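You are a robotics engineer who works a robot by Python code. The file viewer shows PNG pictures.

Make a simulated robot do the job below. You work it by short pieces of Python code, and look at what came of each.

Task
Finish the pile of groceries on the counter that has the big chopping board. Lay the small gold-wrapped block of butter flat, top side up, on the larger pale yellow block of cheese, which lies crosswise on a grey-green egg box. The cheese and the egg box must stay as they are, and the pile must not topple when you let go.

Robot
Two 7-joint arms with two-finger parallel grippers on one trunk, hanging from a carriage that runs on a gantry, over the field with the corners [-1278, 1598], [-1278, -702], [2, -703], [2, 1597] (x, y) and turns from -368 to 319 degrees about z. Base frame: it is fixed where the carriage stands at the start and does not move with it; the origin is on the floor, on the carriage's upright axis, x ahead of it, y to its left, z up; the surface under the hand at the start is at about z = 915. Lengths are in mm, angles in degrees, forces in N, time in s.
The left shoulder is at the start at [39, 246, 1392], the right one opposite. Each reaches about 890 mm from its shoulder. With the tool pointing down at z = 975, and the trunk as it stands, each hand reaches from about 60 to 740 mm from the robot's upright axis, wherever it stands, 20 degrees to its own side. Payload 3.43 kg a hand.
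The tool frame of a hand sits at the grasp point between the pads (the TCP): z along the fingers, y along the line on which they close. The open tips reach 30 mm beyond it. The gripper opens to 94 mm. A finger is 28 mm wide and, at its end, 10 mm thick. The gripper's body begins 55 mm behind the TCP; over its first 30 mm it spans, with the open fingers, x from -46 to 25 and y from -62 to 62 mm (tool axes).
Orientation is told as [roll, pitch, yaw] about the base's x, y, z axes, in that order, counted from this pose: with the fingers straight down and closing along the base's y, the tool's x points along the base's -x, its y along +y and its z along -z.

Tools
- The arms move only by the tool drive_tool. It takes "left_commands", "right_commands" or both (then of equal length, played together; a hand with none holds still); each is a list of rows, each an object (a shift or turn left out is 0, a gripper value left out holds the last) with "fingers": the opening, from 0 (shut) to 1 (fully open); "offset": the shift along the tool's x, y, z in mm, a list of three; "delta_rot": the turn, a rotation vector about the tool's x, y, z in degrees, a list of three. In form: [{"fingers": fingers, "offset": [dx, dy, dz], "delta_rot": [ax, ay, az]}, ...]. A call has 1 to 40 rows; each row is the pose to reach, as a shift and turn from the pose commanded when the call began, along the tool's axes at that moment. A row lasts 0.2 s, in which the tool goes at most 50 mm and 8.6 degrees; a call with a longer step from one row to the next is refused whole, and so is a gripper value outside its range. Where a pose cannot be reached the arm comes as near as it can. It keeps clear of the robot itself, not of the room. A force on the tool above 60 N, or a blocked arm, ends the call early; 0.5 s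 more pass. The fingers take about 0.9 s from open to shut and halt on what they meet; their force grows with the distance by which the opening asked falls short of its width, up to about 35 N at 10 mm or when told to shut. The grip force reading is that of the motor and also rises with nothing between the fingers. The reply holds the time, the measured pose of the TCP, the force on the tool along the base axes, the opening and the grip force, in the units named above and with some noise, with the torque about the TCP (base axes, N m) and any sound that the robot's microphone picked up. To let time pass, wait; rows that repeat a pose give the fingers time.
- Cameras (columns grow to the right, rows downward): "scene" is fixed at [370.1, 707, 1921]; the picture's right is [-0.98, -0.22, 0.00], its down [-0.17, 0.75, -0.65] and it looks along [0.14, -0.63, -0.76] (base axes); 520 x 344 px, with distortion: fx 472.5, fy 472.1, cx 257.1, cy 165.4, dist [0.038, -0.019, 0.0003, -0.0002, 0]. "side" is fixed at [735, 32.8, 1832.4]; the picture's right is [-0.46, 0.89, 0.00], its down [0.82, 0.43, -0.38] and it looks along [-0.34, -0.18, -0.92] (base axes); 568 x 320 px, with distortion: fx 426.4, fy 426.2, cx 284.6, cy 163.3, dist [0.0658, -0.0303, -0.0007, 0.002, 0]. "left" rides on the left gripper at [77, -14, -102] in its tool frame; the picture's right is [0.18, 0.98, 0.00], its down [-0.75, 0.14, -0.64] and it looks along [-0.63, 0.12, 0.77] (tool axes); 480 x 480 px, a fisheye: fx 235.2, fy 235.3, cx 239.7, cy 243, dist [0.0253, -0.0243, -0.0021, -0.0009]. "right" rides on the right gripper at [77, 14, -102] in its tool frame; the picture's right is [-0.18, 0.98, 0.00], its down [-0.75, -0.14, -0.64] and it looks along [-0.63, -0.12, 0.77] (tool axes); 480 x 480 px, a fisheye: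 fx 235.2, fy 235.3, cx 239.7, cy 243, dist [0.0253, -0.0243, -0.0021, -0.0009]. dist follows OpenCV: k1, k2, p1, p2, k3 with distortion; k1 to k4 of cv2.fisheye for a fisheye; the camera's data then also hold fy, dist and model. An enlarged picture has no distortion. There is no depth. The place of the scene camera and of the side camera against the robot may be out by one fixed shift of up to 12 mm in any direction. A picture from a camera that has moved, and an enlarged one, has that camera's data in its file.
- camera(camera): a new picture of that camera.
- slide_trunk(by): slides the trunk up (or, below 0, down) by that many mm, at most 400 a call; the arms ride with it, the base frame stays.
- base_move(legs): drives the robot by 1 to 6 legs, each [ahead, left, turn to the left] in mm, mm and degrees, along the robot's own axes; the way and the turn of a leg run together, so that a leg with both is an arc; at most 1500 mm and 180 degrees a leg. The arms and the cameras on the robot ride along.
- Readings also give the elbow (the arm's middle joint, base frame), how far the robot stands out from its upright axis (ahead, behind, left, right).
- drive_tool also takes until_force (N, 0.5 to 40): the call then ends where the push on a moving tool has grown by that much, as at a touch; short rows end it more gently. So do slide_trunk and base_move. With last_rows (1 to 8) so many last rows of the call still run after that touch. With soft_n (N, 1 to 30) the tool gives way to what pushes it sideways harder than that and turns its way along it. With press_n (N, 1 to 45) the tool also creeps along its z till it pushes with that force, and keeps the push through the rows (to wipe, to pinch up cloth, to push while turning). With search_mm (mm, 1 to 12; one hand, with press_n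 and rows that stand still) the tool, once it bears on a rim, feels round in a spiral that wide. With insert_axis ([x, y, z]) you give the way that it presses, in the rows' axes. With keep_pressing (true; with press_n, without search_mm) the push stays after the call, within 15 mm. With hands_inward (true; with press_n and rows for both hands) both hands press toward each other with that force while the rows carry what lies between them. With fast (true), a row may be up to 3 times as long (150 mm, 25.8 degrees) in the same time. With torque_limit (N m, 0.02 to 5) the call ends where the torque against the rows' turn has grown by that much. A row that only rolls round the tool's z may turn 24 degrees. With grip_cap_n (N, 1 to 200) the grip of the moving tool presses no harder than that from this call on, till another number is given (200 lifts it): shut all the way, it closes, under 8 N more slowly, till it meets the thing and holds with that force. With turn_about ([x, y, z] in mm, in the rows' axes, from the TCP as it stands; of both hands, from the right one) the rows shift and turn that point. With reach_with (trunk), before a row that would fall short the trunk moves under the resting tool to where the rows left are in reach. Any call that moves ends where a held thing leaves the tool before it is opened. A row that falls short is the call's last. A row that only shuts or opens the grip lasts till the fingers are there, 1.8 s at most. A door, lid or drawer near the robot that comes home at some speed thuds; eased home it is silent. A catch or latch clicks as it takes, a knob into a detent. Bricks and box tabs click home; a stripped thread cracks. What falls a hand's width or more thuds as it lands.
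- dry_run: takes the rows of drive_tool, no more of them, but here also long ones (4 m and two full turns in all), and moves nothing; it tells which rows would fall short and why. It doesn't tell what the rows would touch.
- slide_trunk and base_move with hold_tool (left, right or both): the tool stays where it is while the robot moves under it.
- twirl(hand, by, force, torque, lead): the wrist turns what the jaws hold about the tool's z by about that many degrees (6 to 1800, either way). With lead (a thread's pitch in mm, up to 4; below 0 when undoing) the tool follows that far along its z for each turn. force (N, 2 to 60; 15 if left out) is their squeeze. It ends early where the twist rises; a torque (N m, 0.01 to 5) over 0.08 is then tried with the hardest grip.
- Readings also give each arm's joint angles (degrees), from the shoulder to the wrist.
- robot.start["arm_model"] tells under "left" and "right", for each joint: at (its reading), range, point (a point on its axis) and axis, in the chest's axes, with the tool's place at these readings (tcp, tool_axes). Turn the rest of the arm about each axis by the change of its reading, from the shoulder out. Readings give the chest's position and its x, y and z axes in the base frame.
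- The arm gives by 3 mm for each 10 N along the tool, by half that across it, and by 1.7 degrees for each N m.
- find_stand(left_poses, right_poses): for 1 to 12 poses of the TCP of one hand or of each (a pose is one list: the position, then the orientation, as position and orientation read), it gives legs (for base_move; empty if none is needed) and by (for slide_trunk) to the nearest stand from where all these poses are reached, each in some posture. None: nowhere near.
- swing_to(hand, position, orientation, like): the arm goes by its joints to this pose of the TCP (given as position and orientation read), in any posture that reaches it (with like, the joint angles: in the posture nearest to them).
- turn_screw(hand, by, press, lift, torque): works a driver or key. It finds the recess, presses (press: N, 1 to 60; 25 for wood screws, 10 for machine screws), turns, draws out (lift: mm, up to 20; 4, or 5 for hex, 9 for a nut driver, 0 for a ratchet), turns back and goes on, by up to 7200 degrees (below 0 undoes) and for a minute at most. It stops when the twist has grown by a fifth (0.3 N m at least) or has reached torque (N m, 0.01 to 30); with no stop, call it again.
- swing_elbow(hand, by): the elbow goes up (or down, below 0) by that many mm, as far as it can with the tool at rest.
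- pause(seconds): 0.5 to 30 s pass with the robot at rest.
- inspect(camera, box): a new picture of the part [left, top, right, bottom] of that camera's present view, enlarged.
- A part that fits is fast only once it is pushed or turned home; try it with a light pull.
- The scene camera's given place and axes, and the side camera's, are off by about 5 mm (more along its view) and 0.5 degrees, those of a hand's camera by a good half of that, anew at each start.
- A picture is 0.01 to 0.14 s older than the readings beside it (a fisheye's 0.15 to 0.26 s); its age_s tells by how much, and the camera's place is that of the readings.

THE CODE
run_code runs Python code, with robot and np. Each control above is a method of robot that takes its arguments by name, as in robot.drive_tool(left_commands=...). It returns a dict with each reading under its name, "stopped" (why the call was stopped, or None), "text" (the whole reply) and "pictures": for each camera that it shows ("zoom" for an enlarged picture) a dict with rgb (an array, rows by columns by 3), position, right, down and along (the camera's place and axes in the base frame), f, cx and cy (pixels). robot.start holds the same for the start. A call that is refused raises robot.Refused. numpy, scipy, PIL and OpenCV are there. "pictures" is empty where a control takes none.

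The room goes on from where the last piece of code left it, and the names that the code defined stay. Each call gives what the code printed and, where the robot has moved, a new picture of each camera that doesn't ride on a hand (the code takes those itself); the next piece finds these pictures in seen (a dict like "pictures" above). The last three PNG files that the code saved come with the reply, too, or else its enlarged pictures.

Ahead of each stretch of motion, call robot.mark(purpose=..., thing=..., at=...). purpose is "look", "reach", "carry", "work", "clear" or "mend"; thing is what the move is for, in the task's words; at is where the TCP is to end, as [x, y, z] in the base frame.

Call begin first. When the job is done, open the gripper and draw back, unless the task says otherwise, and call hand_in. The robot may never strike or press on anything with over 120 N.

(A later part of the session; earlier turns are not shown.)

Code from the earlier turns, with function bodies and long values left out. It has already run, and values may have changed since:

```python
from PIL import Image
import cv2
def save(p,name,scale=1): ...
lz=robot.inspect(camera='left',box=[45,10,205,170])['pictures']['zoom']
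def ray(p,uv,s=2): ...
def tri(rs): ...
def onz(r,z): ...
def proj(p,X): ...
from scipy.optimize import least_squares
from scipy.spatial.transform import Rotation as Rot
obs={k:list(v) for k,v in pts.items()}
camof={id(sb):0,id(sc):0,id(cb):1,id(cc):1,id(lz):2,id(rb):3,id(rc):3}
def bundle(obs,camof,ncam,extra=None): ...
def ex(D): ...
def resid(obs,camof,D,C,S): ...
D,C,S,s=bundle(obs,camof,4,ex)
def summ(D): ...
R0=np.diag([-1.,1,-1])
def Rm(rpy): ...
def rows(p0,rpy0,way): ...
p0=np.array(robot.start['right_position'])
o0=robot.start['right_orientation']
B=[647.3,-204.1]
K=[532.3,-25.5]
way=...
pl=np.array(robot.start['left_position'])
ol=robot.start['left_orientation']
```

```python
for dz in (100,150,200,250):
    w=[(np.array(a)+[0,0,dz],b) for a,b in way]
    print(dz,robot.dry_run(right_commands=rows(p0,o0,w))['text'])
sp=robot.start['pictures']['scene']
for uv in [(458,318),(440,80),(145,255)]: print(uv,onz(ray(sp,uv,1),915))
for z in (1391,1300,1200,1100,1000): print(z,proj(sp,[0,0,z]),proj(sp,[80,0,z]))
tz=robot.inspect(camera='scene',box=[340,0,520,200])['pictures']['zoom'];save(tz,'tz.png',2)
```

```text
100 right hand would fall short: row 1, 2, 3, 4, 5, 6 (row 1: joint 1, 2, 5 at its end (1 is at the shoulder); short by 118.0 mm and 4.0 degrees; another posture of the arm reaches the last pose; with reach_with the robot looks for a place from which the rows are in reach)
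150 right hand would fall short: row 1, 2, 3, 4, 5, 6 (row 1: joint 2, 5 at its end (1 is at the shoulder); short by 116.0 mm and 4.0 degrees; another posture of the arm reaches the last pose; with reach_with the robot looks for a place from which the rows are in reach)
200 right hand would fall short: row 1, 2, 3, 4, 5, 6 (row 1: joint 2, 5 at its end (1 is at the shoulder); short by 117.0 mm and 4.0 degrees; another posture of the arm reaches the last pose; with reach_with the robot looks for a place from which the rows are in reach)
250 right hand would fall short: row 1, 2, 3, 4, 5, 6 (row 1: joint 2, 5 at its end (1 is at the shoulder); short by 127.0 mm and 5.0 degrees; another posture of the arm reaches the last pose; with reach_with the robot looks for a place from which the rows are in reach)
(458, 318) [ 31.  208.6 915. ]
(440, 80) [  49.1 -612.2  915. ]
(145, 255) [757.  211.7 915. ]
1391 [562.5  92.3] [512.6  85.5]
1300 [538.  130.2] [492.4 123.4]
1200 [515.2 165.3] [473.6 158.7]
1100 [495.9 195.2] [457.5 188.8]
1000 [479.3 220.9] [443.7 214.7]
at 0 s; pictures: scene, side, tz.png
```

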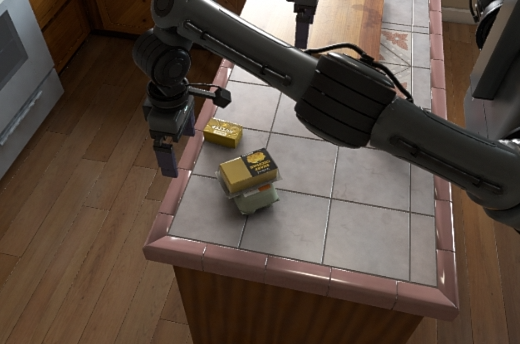

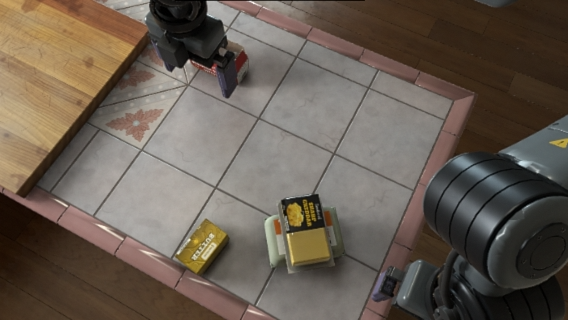

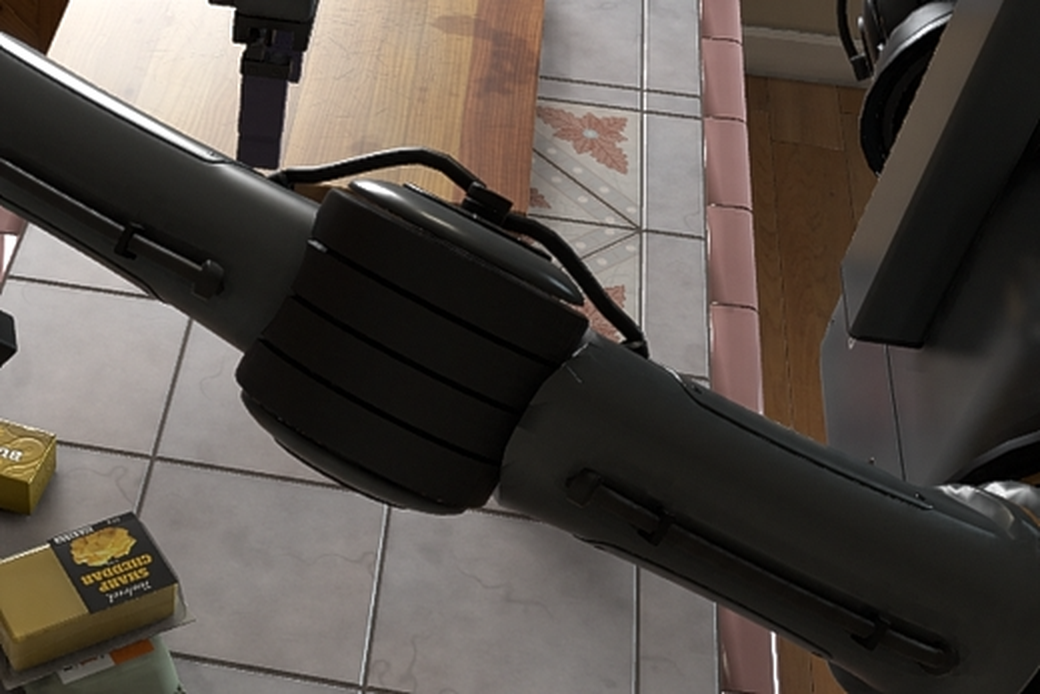

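```python
AM=robot.start['arm_model']
def fk(h,q,chest=np.array([-0.8,-0.4,1391.6]),yaw=0):
    m=AM[h];R=np.eye(3);t=np.zeros(3);P=[]
    for i in range(7):
        a=np.array(m['axis'][i]);a=a/np.linalg.norm(a);p=np.array(m['point'][i])
        P.append(R@p+t)
        Ri=Rot.from_rotvec(a*np.radians(q[i]-m['at'][i])).as_matrix()
        t=t+R@(p-Ri@p);R=R@Ri
    Z=Rot.from_euler('z',yaw,degrees=True).as_matrix()
    return Z@(R@np.array(m['tcp'])+t)+chest,Z@R@np.array(m['tool_axes']).T,np.array(P)@Z.T+chest
def ik(h,p,rpy,q0,dz=0,yaw=0,w=0.01,margin=1):
    rg=np.array(AM[h]['range']);Rt=Rm(rpy);ch=np.array([-0.8,-0.4,1391.6+dz])
    def f(q):
        x,R,_=fk(h,q,ch,yaw)
        return np.r_[x-p,np.degrees(Rot.from_matrix(R@Rt.T).as_rotvec())*5,w*(q-q0)]
    s=least_squares(f,np.clip(q0,rg[:,0]+margin+.01,rg[:,1]-margin-.01),bounds=(rg[:,0]+margin,rg[:,1]-margin))
    return s.x,np.linalg.norm(s.fun[:6])
rng=np.random.default_rng(0)
print(AM['left']['range'])
for h in ('right',):
  rg=np.array(AM[h]['range'])
  for dz in (0,-100,-200):
    print(h,dz)
    for i in range(8):
        q0=rng.uniform(rg[:,0],rg[:,1]) if i else np.array(AM[h]['at'])
        q,e=ik(h,np.array(B+[956]),[0,0,-8.2],q0,dz)
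        if e<1:
            q2,e2=ik(h,np.array(K+[1065]),[0,0,37],q,dz)
            print(q,fk(h,q,np.array([-0.8,-0.4,1391.6+dz]))[2][3],'->',q2,round(e2,1))
```

```text
[[-66.0, 170.0], [-23.0, 147.0], [-147.0, 147.0], [2.0, 144.0], [-84.0, 84.0], [-115.0, 115.0], [-172.0, 172.0]]
right 0
[  88.3  -12.2  146.    42.6   43.4   36.4 -129.2] [ 373.1 -192.  1355.8] -> [  80.8  -18.7  142.9    3.    83.    56.3 -115.4] 67.1
right -100
[  56.    -2.4  -24.7   41.1   76.  -109.6  -50.6] [ 335.3 -219.1 1126.3] -> [  34.1  -14.1  -19.8   87.     0.  -114.   -12.9] 72.6
[ 84.7  11.5 -93.7  34.3 -83.    0.9 121.3] [ 375.8 -283.7 1258.2] -> [ 102.1    8.1 -101.9   76.3  -83.    14.1  120.8] 0.0
right -200
[ 112.9  -16.9  144.6   59.4   57.4   42.  -126. ] [ 352.5 -165.2 1296.4] -> [ 115.6  -22.   146.    41.8   83.    46.2 -136.3] 100.0
[ 112.6    9.3 -142.5   59.9  -56.2   42.5  151.3] [ 360.2 -282.8 1298.5] -> [ 131.6    0.6 -130.9   83.2  -54.7   45.7  134.8] 0.0
[ 113.5  -16.6  146.    60.    55.8   42.7 -127.3] [ 351.9 -166.5 1299.1] -> [ 115.6  -22.   146.    41.8   83.    46.2 -136.3] 100.0
at 0 s; pictures: none, as the robot has not moved
```

```python
def rel(way,dy,yaw,dz):
    Z=Rot.from_euler('z',-yaw,degrees=True)
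    return [(Z.apply(np.array(a,float)-[0,dy,dz]),[0,0,b[2]-yaw]) for a,b in way]
for dy,yaw,dz in [(-370,0,0),(-370,0,-100),(-370,0,-150),(-370,0,-200),(0,-32,0),(0,-32,-100),(0,-32,-150),(0,-40,0),(-280,-8,-100),(-280,-8,-150)]:
    w=rel(way,dy,yaw,dz)
    t=robot.dry_run(left_commands=rows(pl,ol,w))['text']
    q=np.array(AM['left']['at']);out=[]
    for a,b in w:
        q,e=ik('left',a,b,q,margin=3);out.append((q,e))
    print(dy,yaw,dz,t[:150]);print('   ',out[1][0],round(out[1][1],1),out[4][0],round(out[4][1],1))
for dy,yaw,dz in [(0,25,-150),(0,35,-150),(200,0,-150),(300,0,-150)]:
    w=rel(way,dy,yaw,dz)
    print('R',dy,yaw,dz,robot.dry_run(right_commands=rows(p0,o0,w))['text'][:150])
```

```text
-370 0 0 every row is in reach
    [  83.5   -0.1 -136.4   32.6  -54.8   33.1  128. ] 0.0 [ 104.6   44.6 -125.1   87.4  -65.7   11.4  169. ] 0.0
-370 0 -100 every row is in reach
    [  95.9    6.4 -128.9   47.2  -63.9   29.6  127.5] 0.0 [ 116.8   45.1 -125.2   90.2  -74.4   18.5  168.8] 0.0
-370 0 -150 every row is in reach
    [ 101.2    7.5 -128.    50.3  -67.5   31.4  127.3] 0.0 [ 124.2   43.3 -128.4   90.   -76.6   24.1  168.3] 0.0
-370 0 -200 every row is in reach
    [ 106.7    7.3 -129.1   51.8  -70.1   35.4  126.8] 0.0 [ 133.7   39.  -136.5   89.4  -74.8   32.6  168.1] 0.0
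0 -32 0 left hand would fall short: row 4, 5, 6 (row 4: joint 5, 7 at its end (1 is at the shoulder); short by 139.0 mm and 30.0 degrees; another posture of t
    [  80.9   -3.7 -141.3   23.6  -54.2   39.6  158.7] 0.0 [ 48.7  52.1 -51.6  89.4 -81.  -16.  169. ] 138.0
0 -32 -100 left hand would fall short: row 4, 5, 6 (row 4: joint 5, 7 at its end (1 is at the shoulder); short by 147.0 mm and 31.0 degrees; another posture of t
    [  92.7    4.1 -125.4   38.   -68.7   28.9  152.4] 0.0 [ 111.5   32.1 -129.3   67.8  -81.    41.2  169. ] 161.1
0 -32 -150 left hand would fall short: row 4, 5, 6 (row 4: joint 5, 7 at its end (1 is at the shoulder); short by 143.0 mm and 31.0 degrees; another posture of t
    [  98.1    5.5 -124.5   41.8  -72.4   30.2  152.4] 0.0 [ 122.3   22.9 -144.    66.8  -81.    56.2  169. ] 157.1
0 -40 0 left hand would fall short: row 4, 5, 6 (row 4: joint 5, 7 at its end (1 is at the shoulder); short by 155.0 mm and 33.0 degrees; another posture of t
    [  84.8   16.7 -124.3   45.9  -59.4   20.1  158. ] 0.0 [ 17.1  59.  -18.5 102.3 -81.  -22.2 169. ] 143.2
-280 -8 -100 left hand would fall short: row 4, 5, 6 (row 4: joint 5, 7 at its end (1 is at the shoulder); short by 47.0 mm and 11.0 degrees; another posture of th
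    [  96.7   10.4 -125.    54.9  -65.    24.3  137.7] 0.0 [ 110.7   51.2 -114.4   92.6  -81.    16.   169. ] 43.1
-280 -8 -150 left hand would fall short: row 4, 5, 6 (row 4: joint 5, 7 at its end (1 is at the shoulder); short by 41.0 mm and 9.0 degrees; another posture of the
    [ 101.9   11.4 -123.9   57.6  -68.8   26.4  137.5] 0.0 [ 122.7   47.5 -124.    92.2  -81.    24.8  169. ] 44.1
R 0 25 -150 every row is in reach
R 0 35 -150 every row is in reach
R 200 0 -150 right hand would fall short: row 1, 2, 3, 4, 6 (row 1: joint 1, 2, 5 at its end (1 is at the shoulder); short by 46.0 mm and 1.0 degrees; another post
R 300 0 -150 right hand would fall short: row 1, 2, 3, 4 (row 1: joint 1, 2, 5 at its end (1 is at the shoulder); short by 56.0 mm and 1.0 degrees; another posture
at 0 s; pictures: scene, side
```

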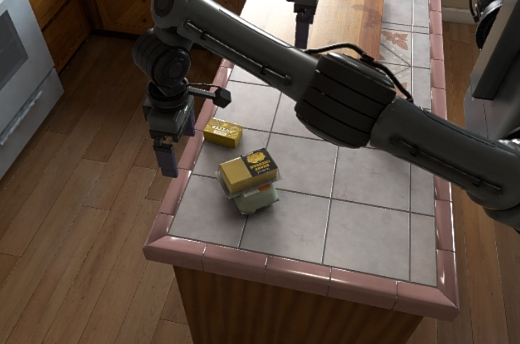

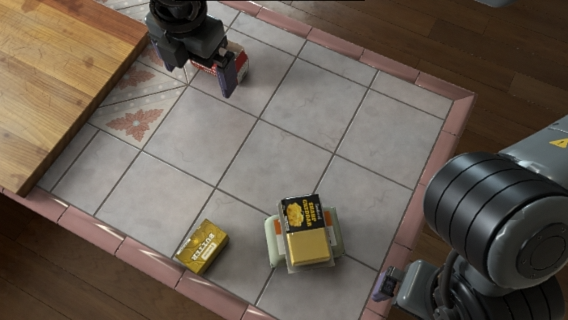

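```python
for h,pp,oo,opts in [('left',pl,ol,[(-330,0,0),(-370,0,0),(-400,3,0),(-430,6,0),(-400,3,-80)]),('right',p0,o0,[(0,20,0),(0,25,0),(0,30,0),(0,35,0),(0,25,-100),(-100,35,0)])]:
  for dy,yaw,dz in opts:
    w=rel(way,dy,yaw,dz)
    t=robot.dry_run(**{h+'_commands':rows(pp,oo,w)})['text']
    q=np.array(AM[h]['at']);out=[]
    for a,b in w:
        q,e=ik(h,a,b,q,margin=6);out.append((q,e))
    print(h,dy,yaw,dz,t[:100]);print('   ',out[1][0],out[4][0],[round(float(o[1]),1) for o in out])
```

```text
left -330 0 0 every row is in reach
    [  82.4   -6.1 -140.9   28.   -53.3   37.5  132.4] [  90.6   44.7 -102.2   84.6  -78.     2.2  166. ] [0.0, 0.0, 0.0, 16.9, 8.4, 23.6]
left -370 0 0 every row is in reach
    [  83.5   -0.1 -136.4   32.6  -54.8   33.1  128. ] [  97.8   47.1 -113.6   85.8  -72.6    6.6  165.6] [0.0, 0.0, 0.0, 0.0, 0.0, 5.5]
left -400 3 0 every row is in reach
    [  79.3   -5.7 -141.    19.4  -56.1   40.4  121.7] [ 104.1   41.8 -125.9   82.2  -65.1   13.8  164.2] [0.0, 0.2, 0.0, 0.0, 0.0, 0.0]
left -430 6 0 left hand would fall short: row 2 (row 2: joint 3 at its end (1 is at the shoulder); short by 22.0 m
    [  79.2   -6.  -141.    18.8  -55.3   40.2  119.3] [ 102.5   38.7 -125.3   76.   -65.5   15.9  158.7] [0.0, 8.3, 0.0, 0.0, 0.0, 0.0]
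left -400 3 -80 every row is in reach
    [  92.7    2.3 -132.9   39.7  -61.5   33.5  123.9] [ 114.2   42.1 -127.1   85.   -71.2   19.4  164.3] [0.0, 0.0, 0.0, 0.0, 0.0, 0.0]
right 0 20 0 right hand would fall short: row 2, 3, 5, 6 (row 2: joint 1, 2 at its end (1 is at the shoulder); sh
    [-60.  141.   10.4  94.6 -24.5  16.3 166. ] [-60.  141.   40.8 112.3 -48.5   9.6 140.8] [9.7, 76.3, 0.0, 38.1, 56.1, 19.4]
right 0 25 0 right hand would fall short: row 2 (row 2: joint 1, 7 at its end (1 is at the shoulder); short by 29
    [-60.  136.    8.1  94.2 -25.5  15.6 166. ] [-60.  141.   37.8 111.5 -49.4   9.8 143.9] [0.0, 56.0, 0.0, 6.9, 25.9, 0.0]
right 0 30 0 right hand would fall short: row 2 (row 2: joint 1, 7 at its end (1 is at the shoulder); short by 7.
    [-60.  130.4   6.4  93.7 -27.   14.6 166. ] [-58.9 141.   33.  111.8 -48.6   9.9 147.3] [0.0, 34.9, 0.0, 0.0, 0.0, 0.0]
right 0 35 0 every row is in reach
    [-60.  125.3   4.3  92.7 -28.1  14.  166. ] [-50.6 141.   19.4 116.8 -40.    9.9 151.1] [0.0, 13.2, 0.0, 0.0, 0.0, 0.0]
right 0 25 -100 every row is in reach
    [-60.  132.1  24.7  88.9 -48.2  20.3 160.4] [-55.3 141.   48.9 109.8 -64.7  19.  143.4] [0.0, 0.0, 0.0, 0.0, 0.0, 0.0]
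right -100 35 0 right hand would fall short: row 2 (row 2: joint 1, 7 at its end (1 is at the shoulder); short by 34
    [-60.  125.3  15.   97.1 -34.5  10.9 166. ] [-60.  141.   38.1 110.9 -49.2  10.1 153.6] [4.4, 56.7, 0.0, 12.0, 30.9, 0.0]
at 0 s; pictures: scene, side
```

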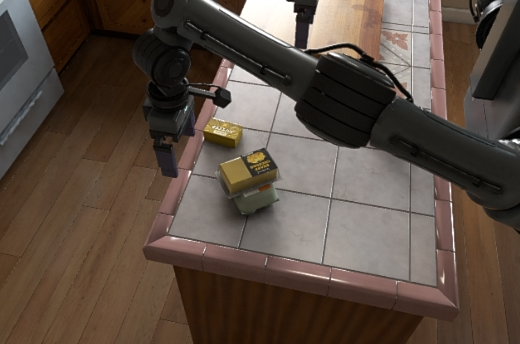

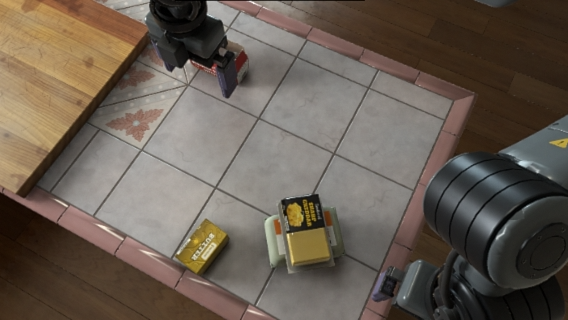

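```python
robot.mark(purpose='reach',thing='gold-wrapped block of butter',at=[647,-204,956])
r=robot.base_move(legs=[[0,-385,0]])
print(r['text'])
l1=robot.camera(camera='left')['pictures']['left'];save(l1,'l1.png',2)
print(proj(l1,B+[955]),proj(l1,K+[1026]))
```

```text
time: 2.5
left_position: [618.9, -217.7, 1287.0]
left_orientation: [0.0, -0.2, 0.3]
left_contact_force: [-0.3, -0.1, 0.1]
left_torque: [-0.02, 0.04, -0.01]
left_opening: 94.0
left_grasp_force: 0.0
left_joint angles: [119.1, 9.4, -124.3, 55.9, -83.7, 39.5, 129.9]
left_elbow: [344.8, -110.9, 1539.0]
right_position: [449.1, -647.1, 1285.5]
right_orientation: [0.1, 0.0, 0.3]
right_contact_force: [-0.5, 0.4, 0.1]
right_torque: [0.01, 0.01, 0.0]
right_opening: 93.8
right_grasp_force: 0.0
right_joint angles: [-33.3, 142.3, 41.7, 113.4, -66.4, 35.4, 154.4]
right_elbow: [214.3, -823.4, 1613.2]
trunk travel left (down, up): [-625.0, 156.0]
robot x, y, heading: [1.6, -384.4, 0.0]
stands out: [675.0, 94.0, 361.0, 518.0]
chest position: [-0.7, -386.0, 1393.1]
chest axes: [[1.0, 0.003, 0.0], [-0.003, 1.0, 0.0003], [0.0, -0.0003, 1.0]]
[244.7 135.7] [369.3 110.3]
at 3 s; pictures: scene, side, l1.png
```

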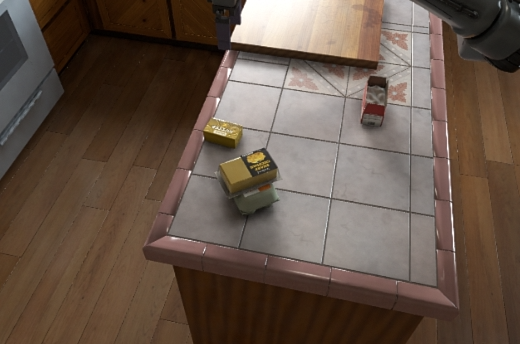

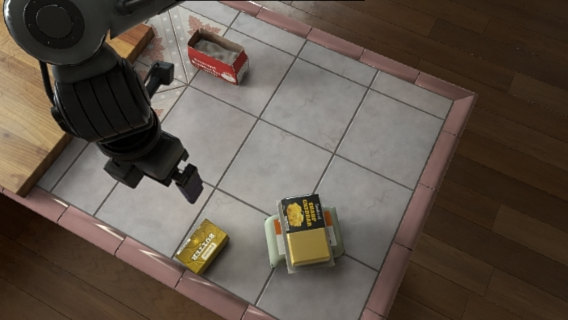

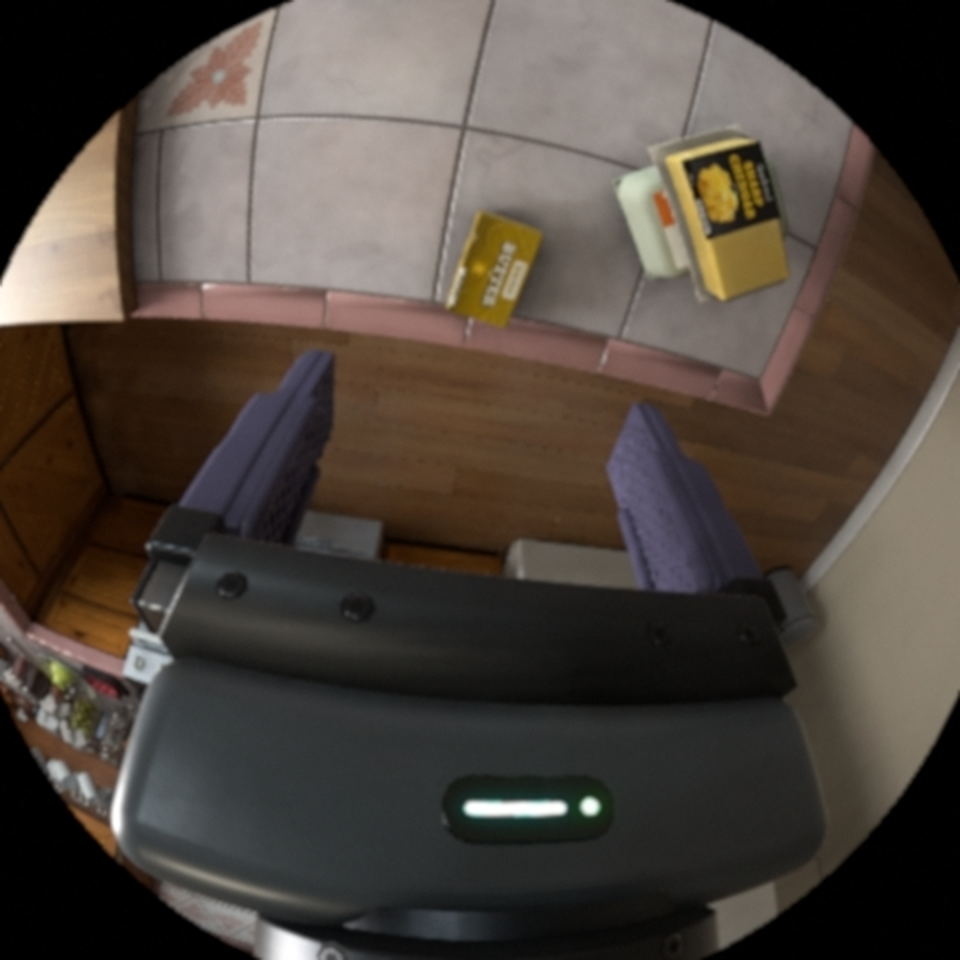

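```python
def path(p0,y0,pts,step=42,rstep=7,fingers=None):
    # pts: list of (pos,yaw); eased resampling along the polyline
    P=np.array([p0]+[p for p,_ in pts],float);Y=np.array([y0]+[y for _,y in pts],float)
    seg=np.maximum(np.linalg.norm(np.diff(P,axis=0),axis=1)/step,np.abs(np.diff(Y))/rstep)
    s=np.r_[0,np.cumsum(seg)];n=int(np.ceil(s[-1]))+1
    w=np.ones(n);w[0]=w[-1]=0.5
    t=np.cumsum(w)/w.sum()*s[-1]
    return [(np.array([np.interp(x,s,P[:,k]) for k in range(3)]),[0,0,float(np.interp(x,s,Y))],fingers) for x in t]
pc=np.array(r['left_position']);oc=r['left_orientation']
print(robot.dry_run(left_commands=rows(pc,oc,way))['text'])
w=path(pc,oc[2],[(B+[1030],-8.2)])
r=robot.drive_tool(left_commands=rows(pc,oc,w));print(r['text'])
l2=robot.camera(camera='left')['pictures']['left']
im=cv2.resize(l2['rgb'],None,fx=2,fy=2,interpolation=cv2.INTER_CUBIC)
for k in ('b_250','b_B','b_R','b_exp','b_Bbot','sun','c_350','c_T','c_k','c_exp','fl1','fl4'):
    u=proj(l2,D[k])*2+.5;cv2.circle(im,(int(u[0]),int(u[1])),3,(255,0,0),-1)
Image.fromarray(im).save('l2.png')
```

```text
every row is in reach
time: 4.6
left_position: [644.8, -203.9, 1030.0]
left_orientation: [0.1, 0.2, -8.4]
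left_contact_force: [0.1, 0.8, -0.2]
left_torque: [0.03, -0.01, 0.02]
left_opening: 94.0
left_grasp_force: 0.1
left_joint angles: [91.6, 7.7, -125.1, 43.8, -65.5, 25.6, 122.7]
left_elbow: [381.2, -117.8, 1385.3]
right_position: [448.9, -647.4, 1284.6]
right_orientation: [0.1, 0.0, 0.2]
right_contact_force: [0.6, 0.0, 0.4]
right_torque: [-0.02, -0.01, -0.03]
right_opening: 93.8
right_grasp_force: 0.0
right_joint angles: [-33.3, 142.3, 41.7, 113.4, -66.3, 35.4, 154.4]
right_elbow: [214.3, -823.4, 1613.2]
left joints allow a turn about the tool's z of: [310.0, -70.0]
trunk travel left (down, up): [-625.0, 156.0]
robot x, y, heading: [-1.7, -389.4, 0.2]
stands out: [701.0, 94.0, 350.0, 518.0]
chest position: [-0.7, -387.2, 1393.0]
chest axes: [[1.0, 0.0029, -0.0008], [-0.0029, 1.0, 0.0001], [0.0008, -0.0001, 1.0]]
at 5 s; pictures: scene, side, l2.png
```

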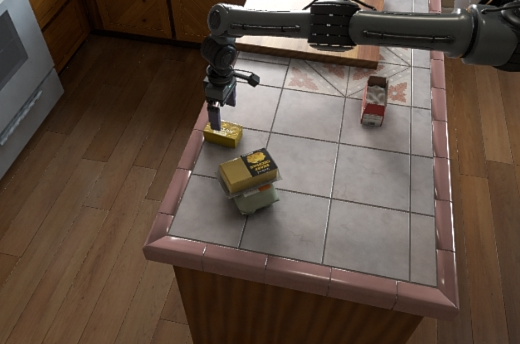

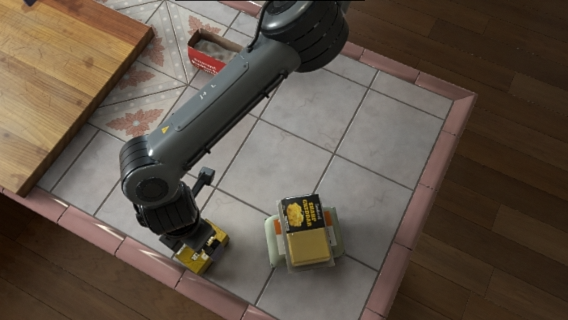

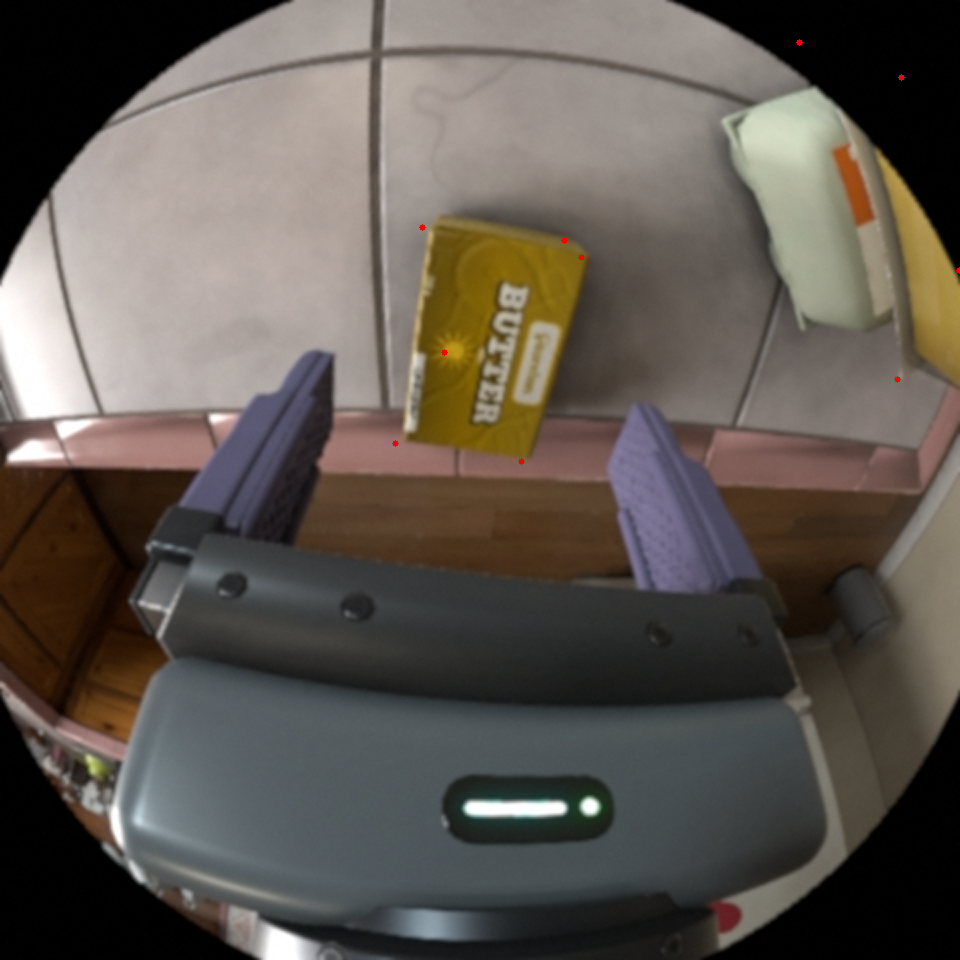

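```python
lb=robot.inspect(camera='left',box=[140,90,345,295])['pictures']['zoom']
im=cv2.resize(lb['rgb'],None,fx=2,fy=2,interpolation=cv2.INTER_CUBIC)
pc=np.array(r['left_position']);oc=r['left_orientation'];Rc=Rm(oc)
for y in (-47,47):
  for x in (-14,0,14):
    for z in (30,):
        u=proj(lb,pc+Rc@[x,y,z])*2+.5;cv2.circle(im,(int(u[0]),int(u[1])),2,(255,0,0),-1);print(x,y,u)
Image.fromarray(im).save('lb.png')
print(Rc.T@(lb['position']-pc))
```

```text
-14 -47 [185.6 610.1]
0 -47 [184.3 538.5]
14 -47 [182.8 457.6]
-14 47 [696.3 689.8]
0 47 [724.2 628. ]
14 47 [755.4 558.7]
[  75.4  -14.2 -101.3]
at 5 s; pictures: lb.png
```

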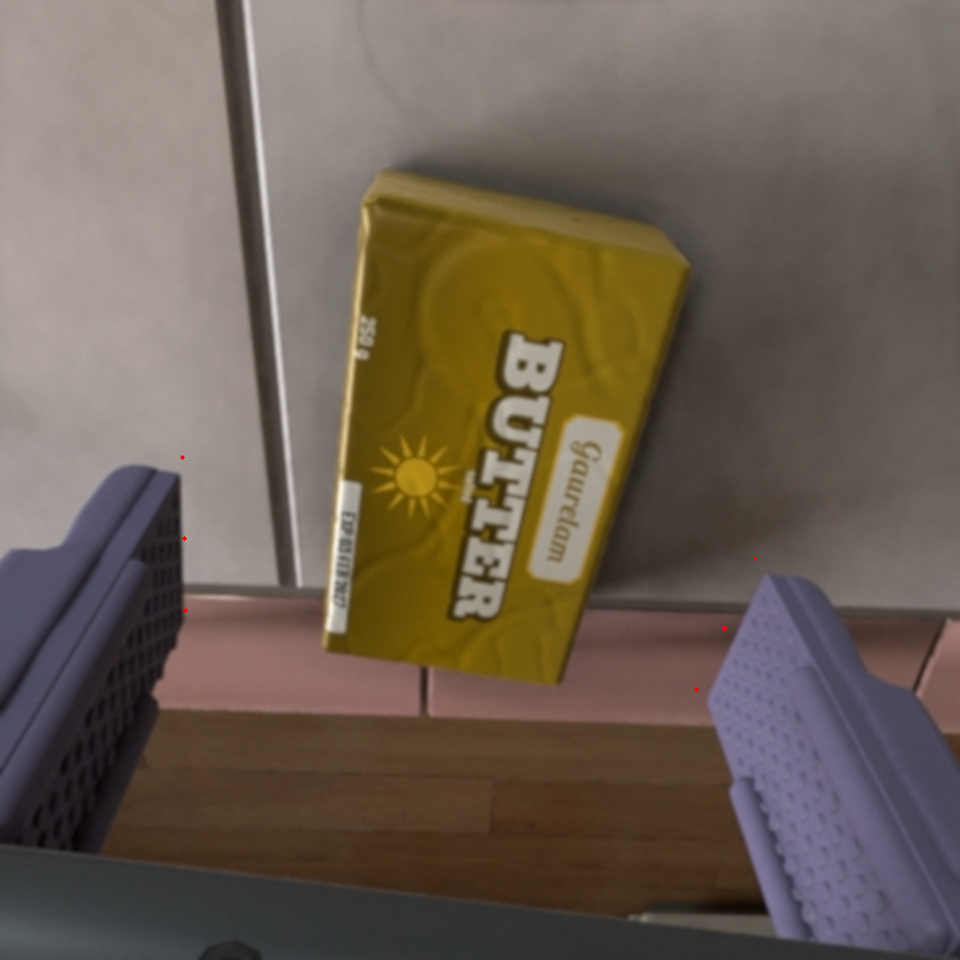

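```python
new={'b_250':(362,203),'b_B':(690,266),'b_R':(560,686),'b_exp':(324,650),'sun':(414,478),'b_Bbot':(657,226)}
for k,uv in new.items(): print(k,onz(ray(lb,uv),917 if 'bot' in k else 955),D[k])
obs2={k:list(v) for k,v in obs.items()}
for k,uv in new.items(): obs2[k].append((lb,uv))
camof[id(lb)]=4
D2,C2,S2,s2=bundle(obs2,camof,5,ex);summ(D2);print(np.round(C2,2).tolist(),S2,s2.cost)
```

```text
b_250 [ 595.7 -223.6  955. ] [ 595.2 -226.2  954.6]
b_B [ 603.2 -164.4  955. ] [ 603.5 -167.8  955.7]
b_R [ 698.7 -177.5  955. ] [ 699.5 -181.7  955.6]
b_exp [ 690.1 -236.   955. ] [ 691.1 -240.5  955.3]
sun [ 645.5 -214.3  955. ] [ 645.8 -217.9  955.4]
b_Bbot [ 603.3 -163.8  917. ] [ 603.8 -167.5  917.2]
butter [ 647.3 -202.5  954.9] 96.7497011326317 59.31059760989536 -8.157717170103517 -7.897034181681292 h 37.88791032596225
cheese [532.2 -24.2 986.2] 149.26016797846597 37.227987269351324 top 1025.965272908561
egg [532.2 -24.2 947.7] [532.3 -23.9 986.2]
[[0.57, 1.4, -0.1, -0.06, -0.02, 0.11], [-3.15, -1.2, -0.54, 0.03, 0.53, -0.51], [0.28, 0.59, -0.69, 0.07, 0.04, 0.01], [0.52, 0.92, 0.14, 0.15, -0.05, 0.17], [-0.16, -1.56, 0.71, -0.08, -0.06, -0.17]] [-5.8  0.5 -1.4] 28.969147139695846
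at 5 s; pictures: none, as the robot has not moved
```

```python
G=np.array([647.0,-201.0,954.5])
robot.mark(purpose='reach',thing='gold-wrapped block of butter',at=G.tolist())
w=[([646,-202,1012],[0,0,-8.1],0.95),(G+[0,0,28],[0,0,-8],0.88),(G+[0,0,8],[0,0,-8],0.85),(G,[0,0,-8],0.85),(G,[0,0,-8],0.0)]
r=robot.drive_tool(left_commands=rows(pc,oc,w),grip_cap_n=16);print(r['text'])
l3=robot.camera(camera='left')['pictures']['left'];save(l3,'l3.png',2)
g3=robot.inspect(camera='scene',box=[180,90,280,165])['pictures']['zoom'];save(g3,'g3.png',2)
```

```text
time: 7.8
left_position: [649.8, -202.2, 956.2]
left_orientation: [0.1, 0.0, -7.8]
left_contact_force: [0.4, -1.3, 0.0]
left_torque: [-0.06, 0.06, 0.06]
left_opening: 66.5
left_grasp_force: 14.0
left_joint angles: [82.4, 1.2, -133.0, 30.0, -57.9, 31.4, 122.9]
left_elbow: [369.7, -154.4, 1325.9]
right_position: [449.5, -648.1, 1285.3]
right_orientation: [0.1, 0.0, 0.2]
right_contact_force: [-0.1, 0.5, 0.4]
right_torque: [-0.01, -0.01, -0.01]
right_opening: 93.8
right_grasp_force: 0.1
right_joint angles: [-33.2, 142.4, 41.7, 113.3, -66.5, 35.6, 154.4]
right_elbow: [214.9, -824.7, 1612.7]
left joints allow a turn about the tool's z of: [310.0, -60.0]
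trunk travel left (down, up): [-625.0, 156.0]
robot x, y, heading: [-1.7, -389.4, 0.2]
stands out: [705.0, 94.0, 318.0, 518.0]
chest position: [-1.5, -387.3, 1390.4]
chest axes: [[1.0, 0.0029, 0.0001], [-0.0029, 1.0, -0.0001], [-0.0001, 0.0001, 1.0]]
at 8 s; pictures: scene, side, l3.png, g3.png
```

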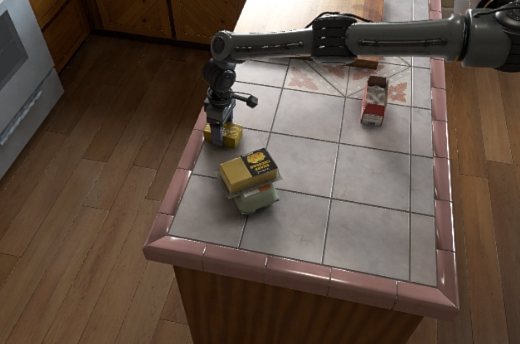

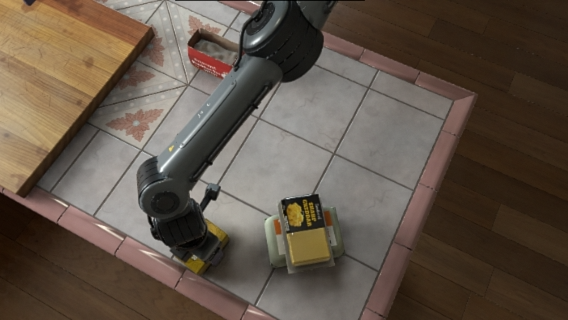

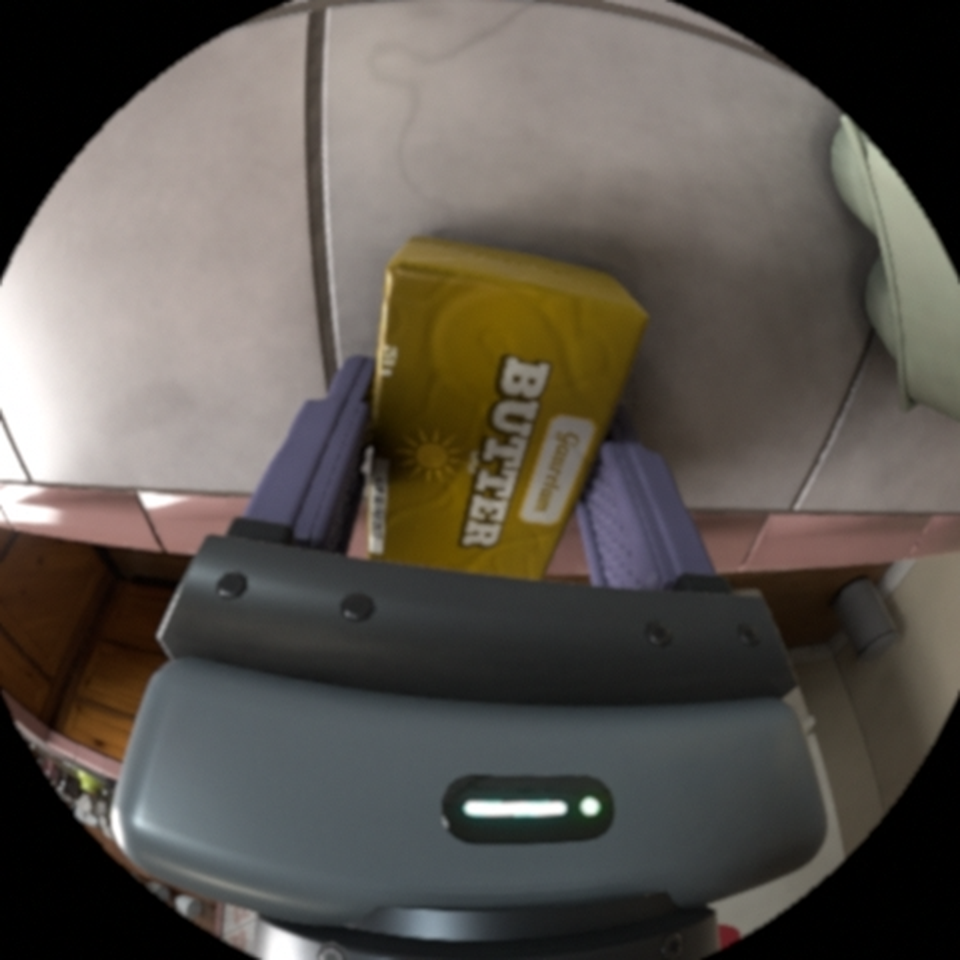

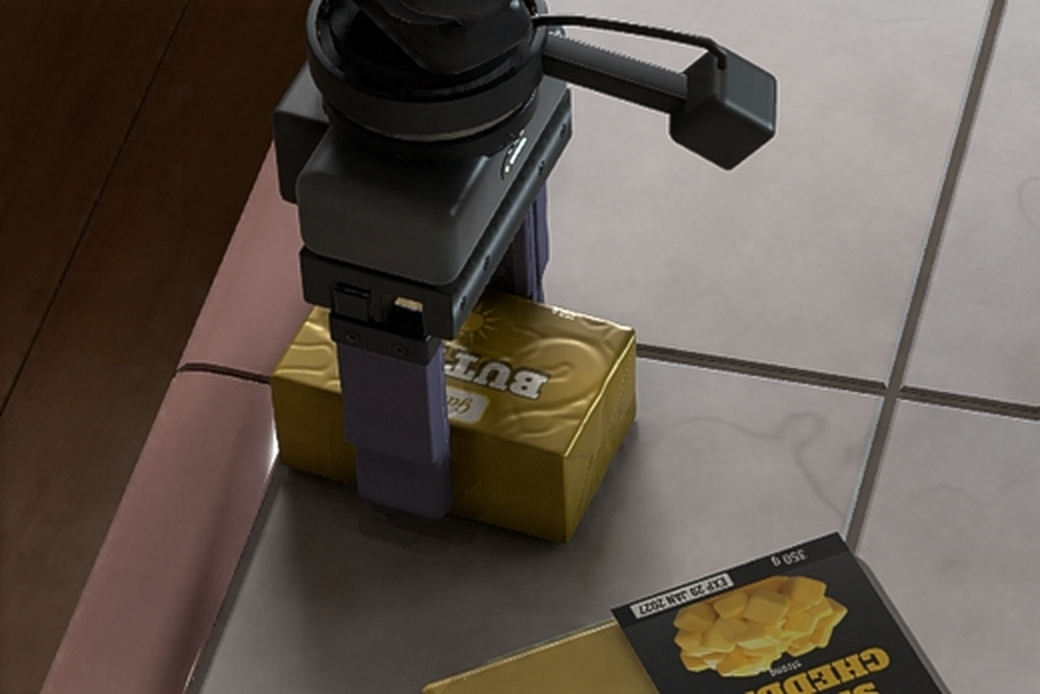

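```python
rr=robot.camera(camera='left');print(rr['text'])
l3=rr['pictures']['left'];save(l3,'l3.png',2)
rr=robot.pause(seconds=0.5);print(rr['text'])
lh=robot.inspect(camera='left',box=[150,105,350,305])['pictures']['zoom'];save(lh,'lh.png',2)
```

```text
taken
time: 8.3
left_position: [649.3, -201.3, 956.7]
left_orientation: [0.1, 0.0, -7.8]
left_contact_force: [-0.4, -0.9, 0.1]
left_mean force: [0.41, -0.52, 0.58]
left_torque: [-0.01, -0.09, 0.02]
left_opening: 66.5
left_grasp_force: 14.3
left_joint angles: [82.4, 1.3, -133.0, 30.0, -57.9, 31.4, 122.9]
left_elbow: [369.7, -154.4, 1325.9]
right_position: [449.4, -648.0, 1285.2]
right_orientation: [0.1, 0.0, 0.2]
right_contact_force: [0.2, -0.3, 0.4]
right_mean force: [-0.06, 0.17, -0.39]
right_torque: [-0.02, 0.03, 0.01]
right_opening: 93.8
right_grasp_force: 0.1
right_joint angles: [-33.2, 142.4, 41.7, 113.3, -66.5, 35.6, 154.4]
right_elbow: [214.9, -824.7, 1612.7]
trunk travel left (down, up): [-625.0, 156.0]
robot x, y, heading: [-1.7, -389.4, 0.2]
stands out: [705.0, 94.0, 318.0, 518.0]
chest position: [-1.5, -387.2, 1390.4]
chest axes: [[1.0, 0.0029, 0.0], [-0.0029, 1.0, 0.0], [0.0, 0.0, 1.0]]
at 8 s; pictures: scene, side, l3.png, lh.png
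```

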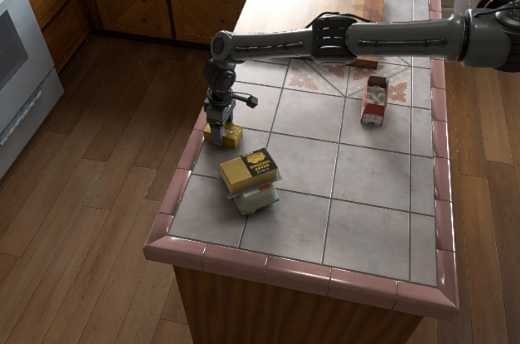

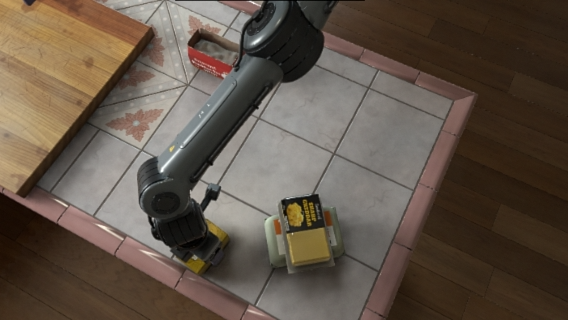

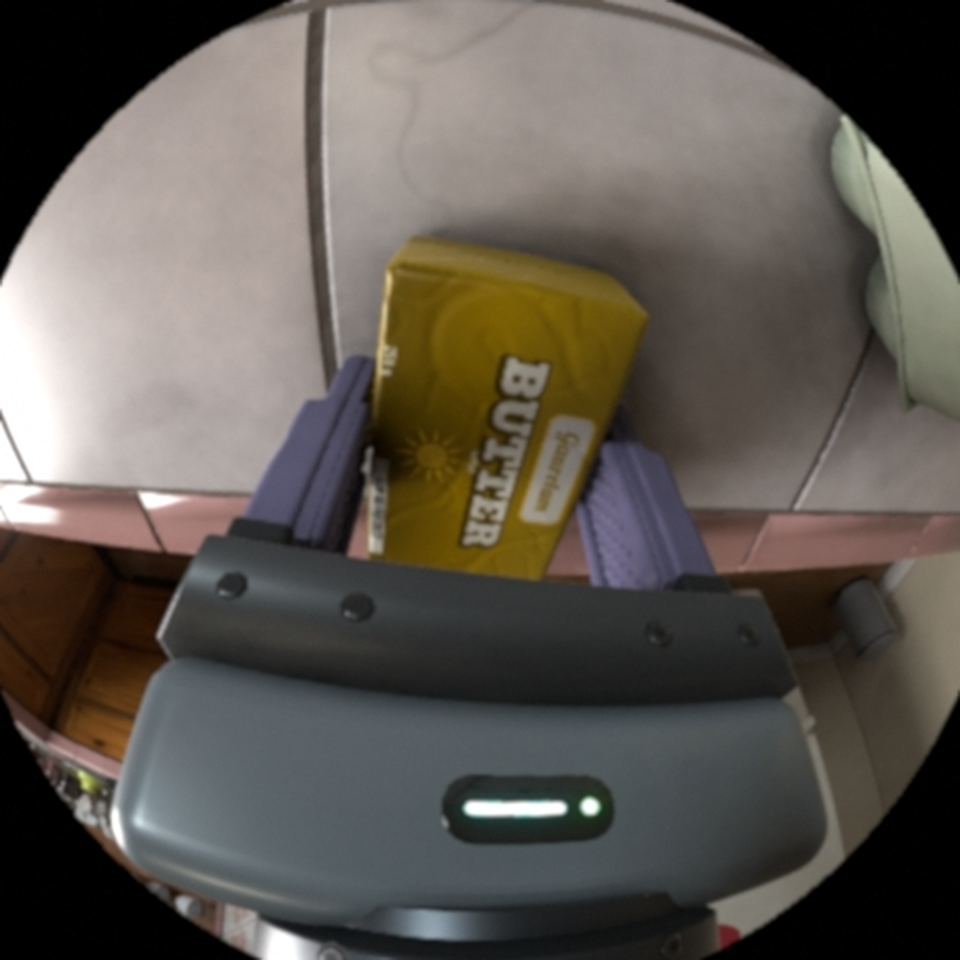

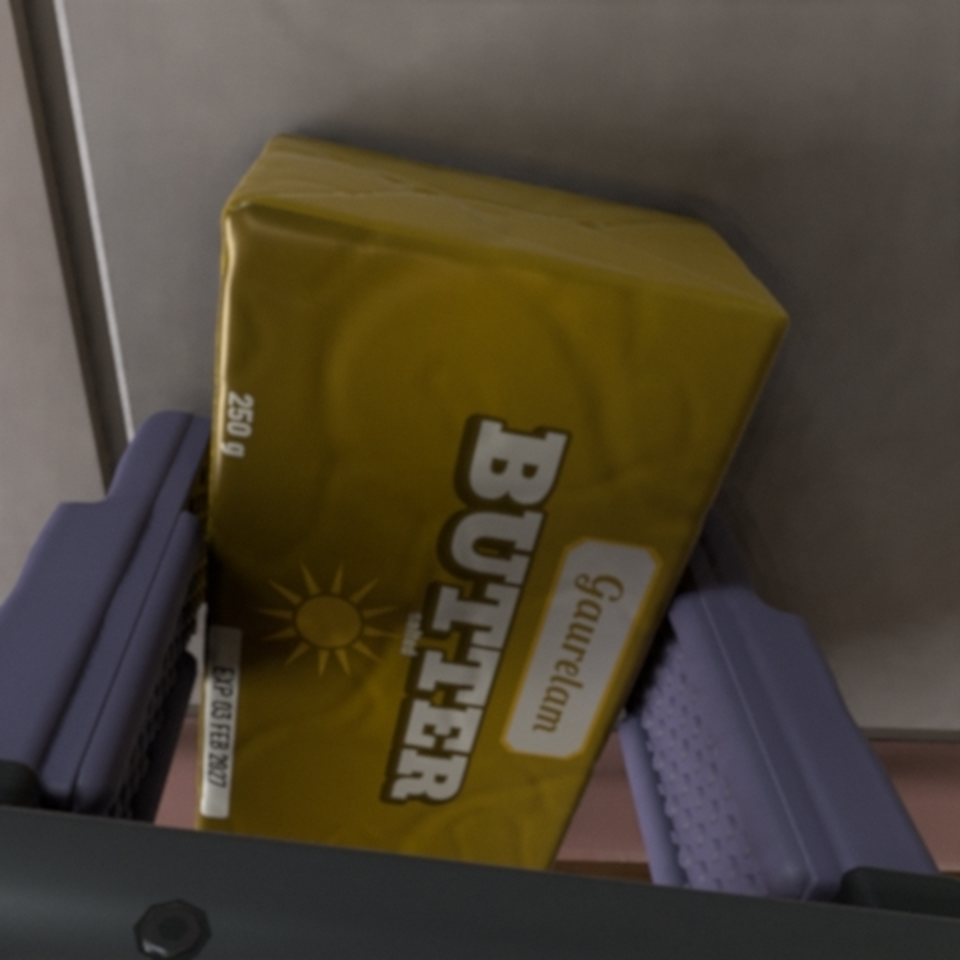

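```python
pc=np.array(rr['left_position']);oc=rr['left_orientation'];Rc=Rm(oc)
for k,uv,z in [('250',(222,208),955),('B',(790,320),955),('250bot',(273,133),917),('Bbot',(706,222),917),('sun',(327,622),955),('edgeL',(197,825),955),('edgeR',(550,868),955),('edgeRm',(660,620),955),('edgeLm',(208,560),955),('tipL',(208,418),pc[2]-28)]:
    X=onz(ray(lh,uv),z);print(k,X,Rc.T@(X-pc))
g4=robot.inspect(camera='side',box=[165,215,245,280])['pictures']['zoom'];save(g4,'g4.png',2)
g5=robot.inspect(camera='left',box=[150,160,230,280])['pictures']['zoom'];save(g5,'g5.png',2)
```

```text
250 [ 596.4 -225.3  955. ] [ 49.2 -31.    1.6]
B [ 604.5 -164.8  955. ] [49.3 30.1  1.8]
250bot [ 596.1 -224.9  917. ] [ 49.5 -30.7  39.6]
Bbot [ 604.  -165.2  917. ] [49.8 29.5 39.8]
sun [ 647.7 -215.7  955. ] [ -0.4 -14.5   1.7]
edgeL [ 690.5 -237.9  955. ] [-45.8 -30.7   1.6]
edgeR [ 698.6 -178.1  955. ] [-45.7  29.7   1.8]
edgeRm [ 645.1 -170.3  955. ] [ 8.4 30.1  1.8]
edgeLm [ 638.5 -230.9  955. ] [  6.7 -30.8   1.6]
tipL [ 631.  -234.9  928.7] [ 13.5 -35.8  27.9]
at 8 s; pictures: g4.png, g5.png
```

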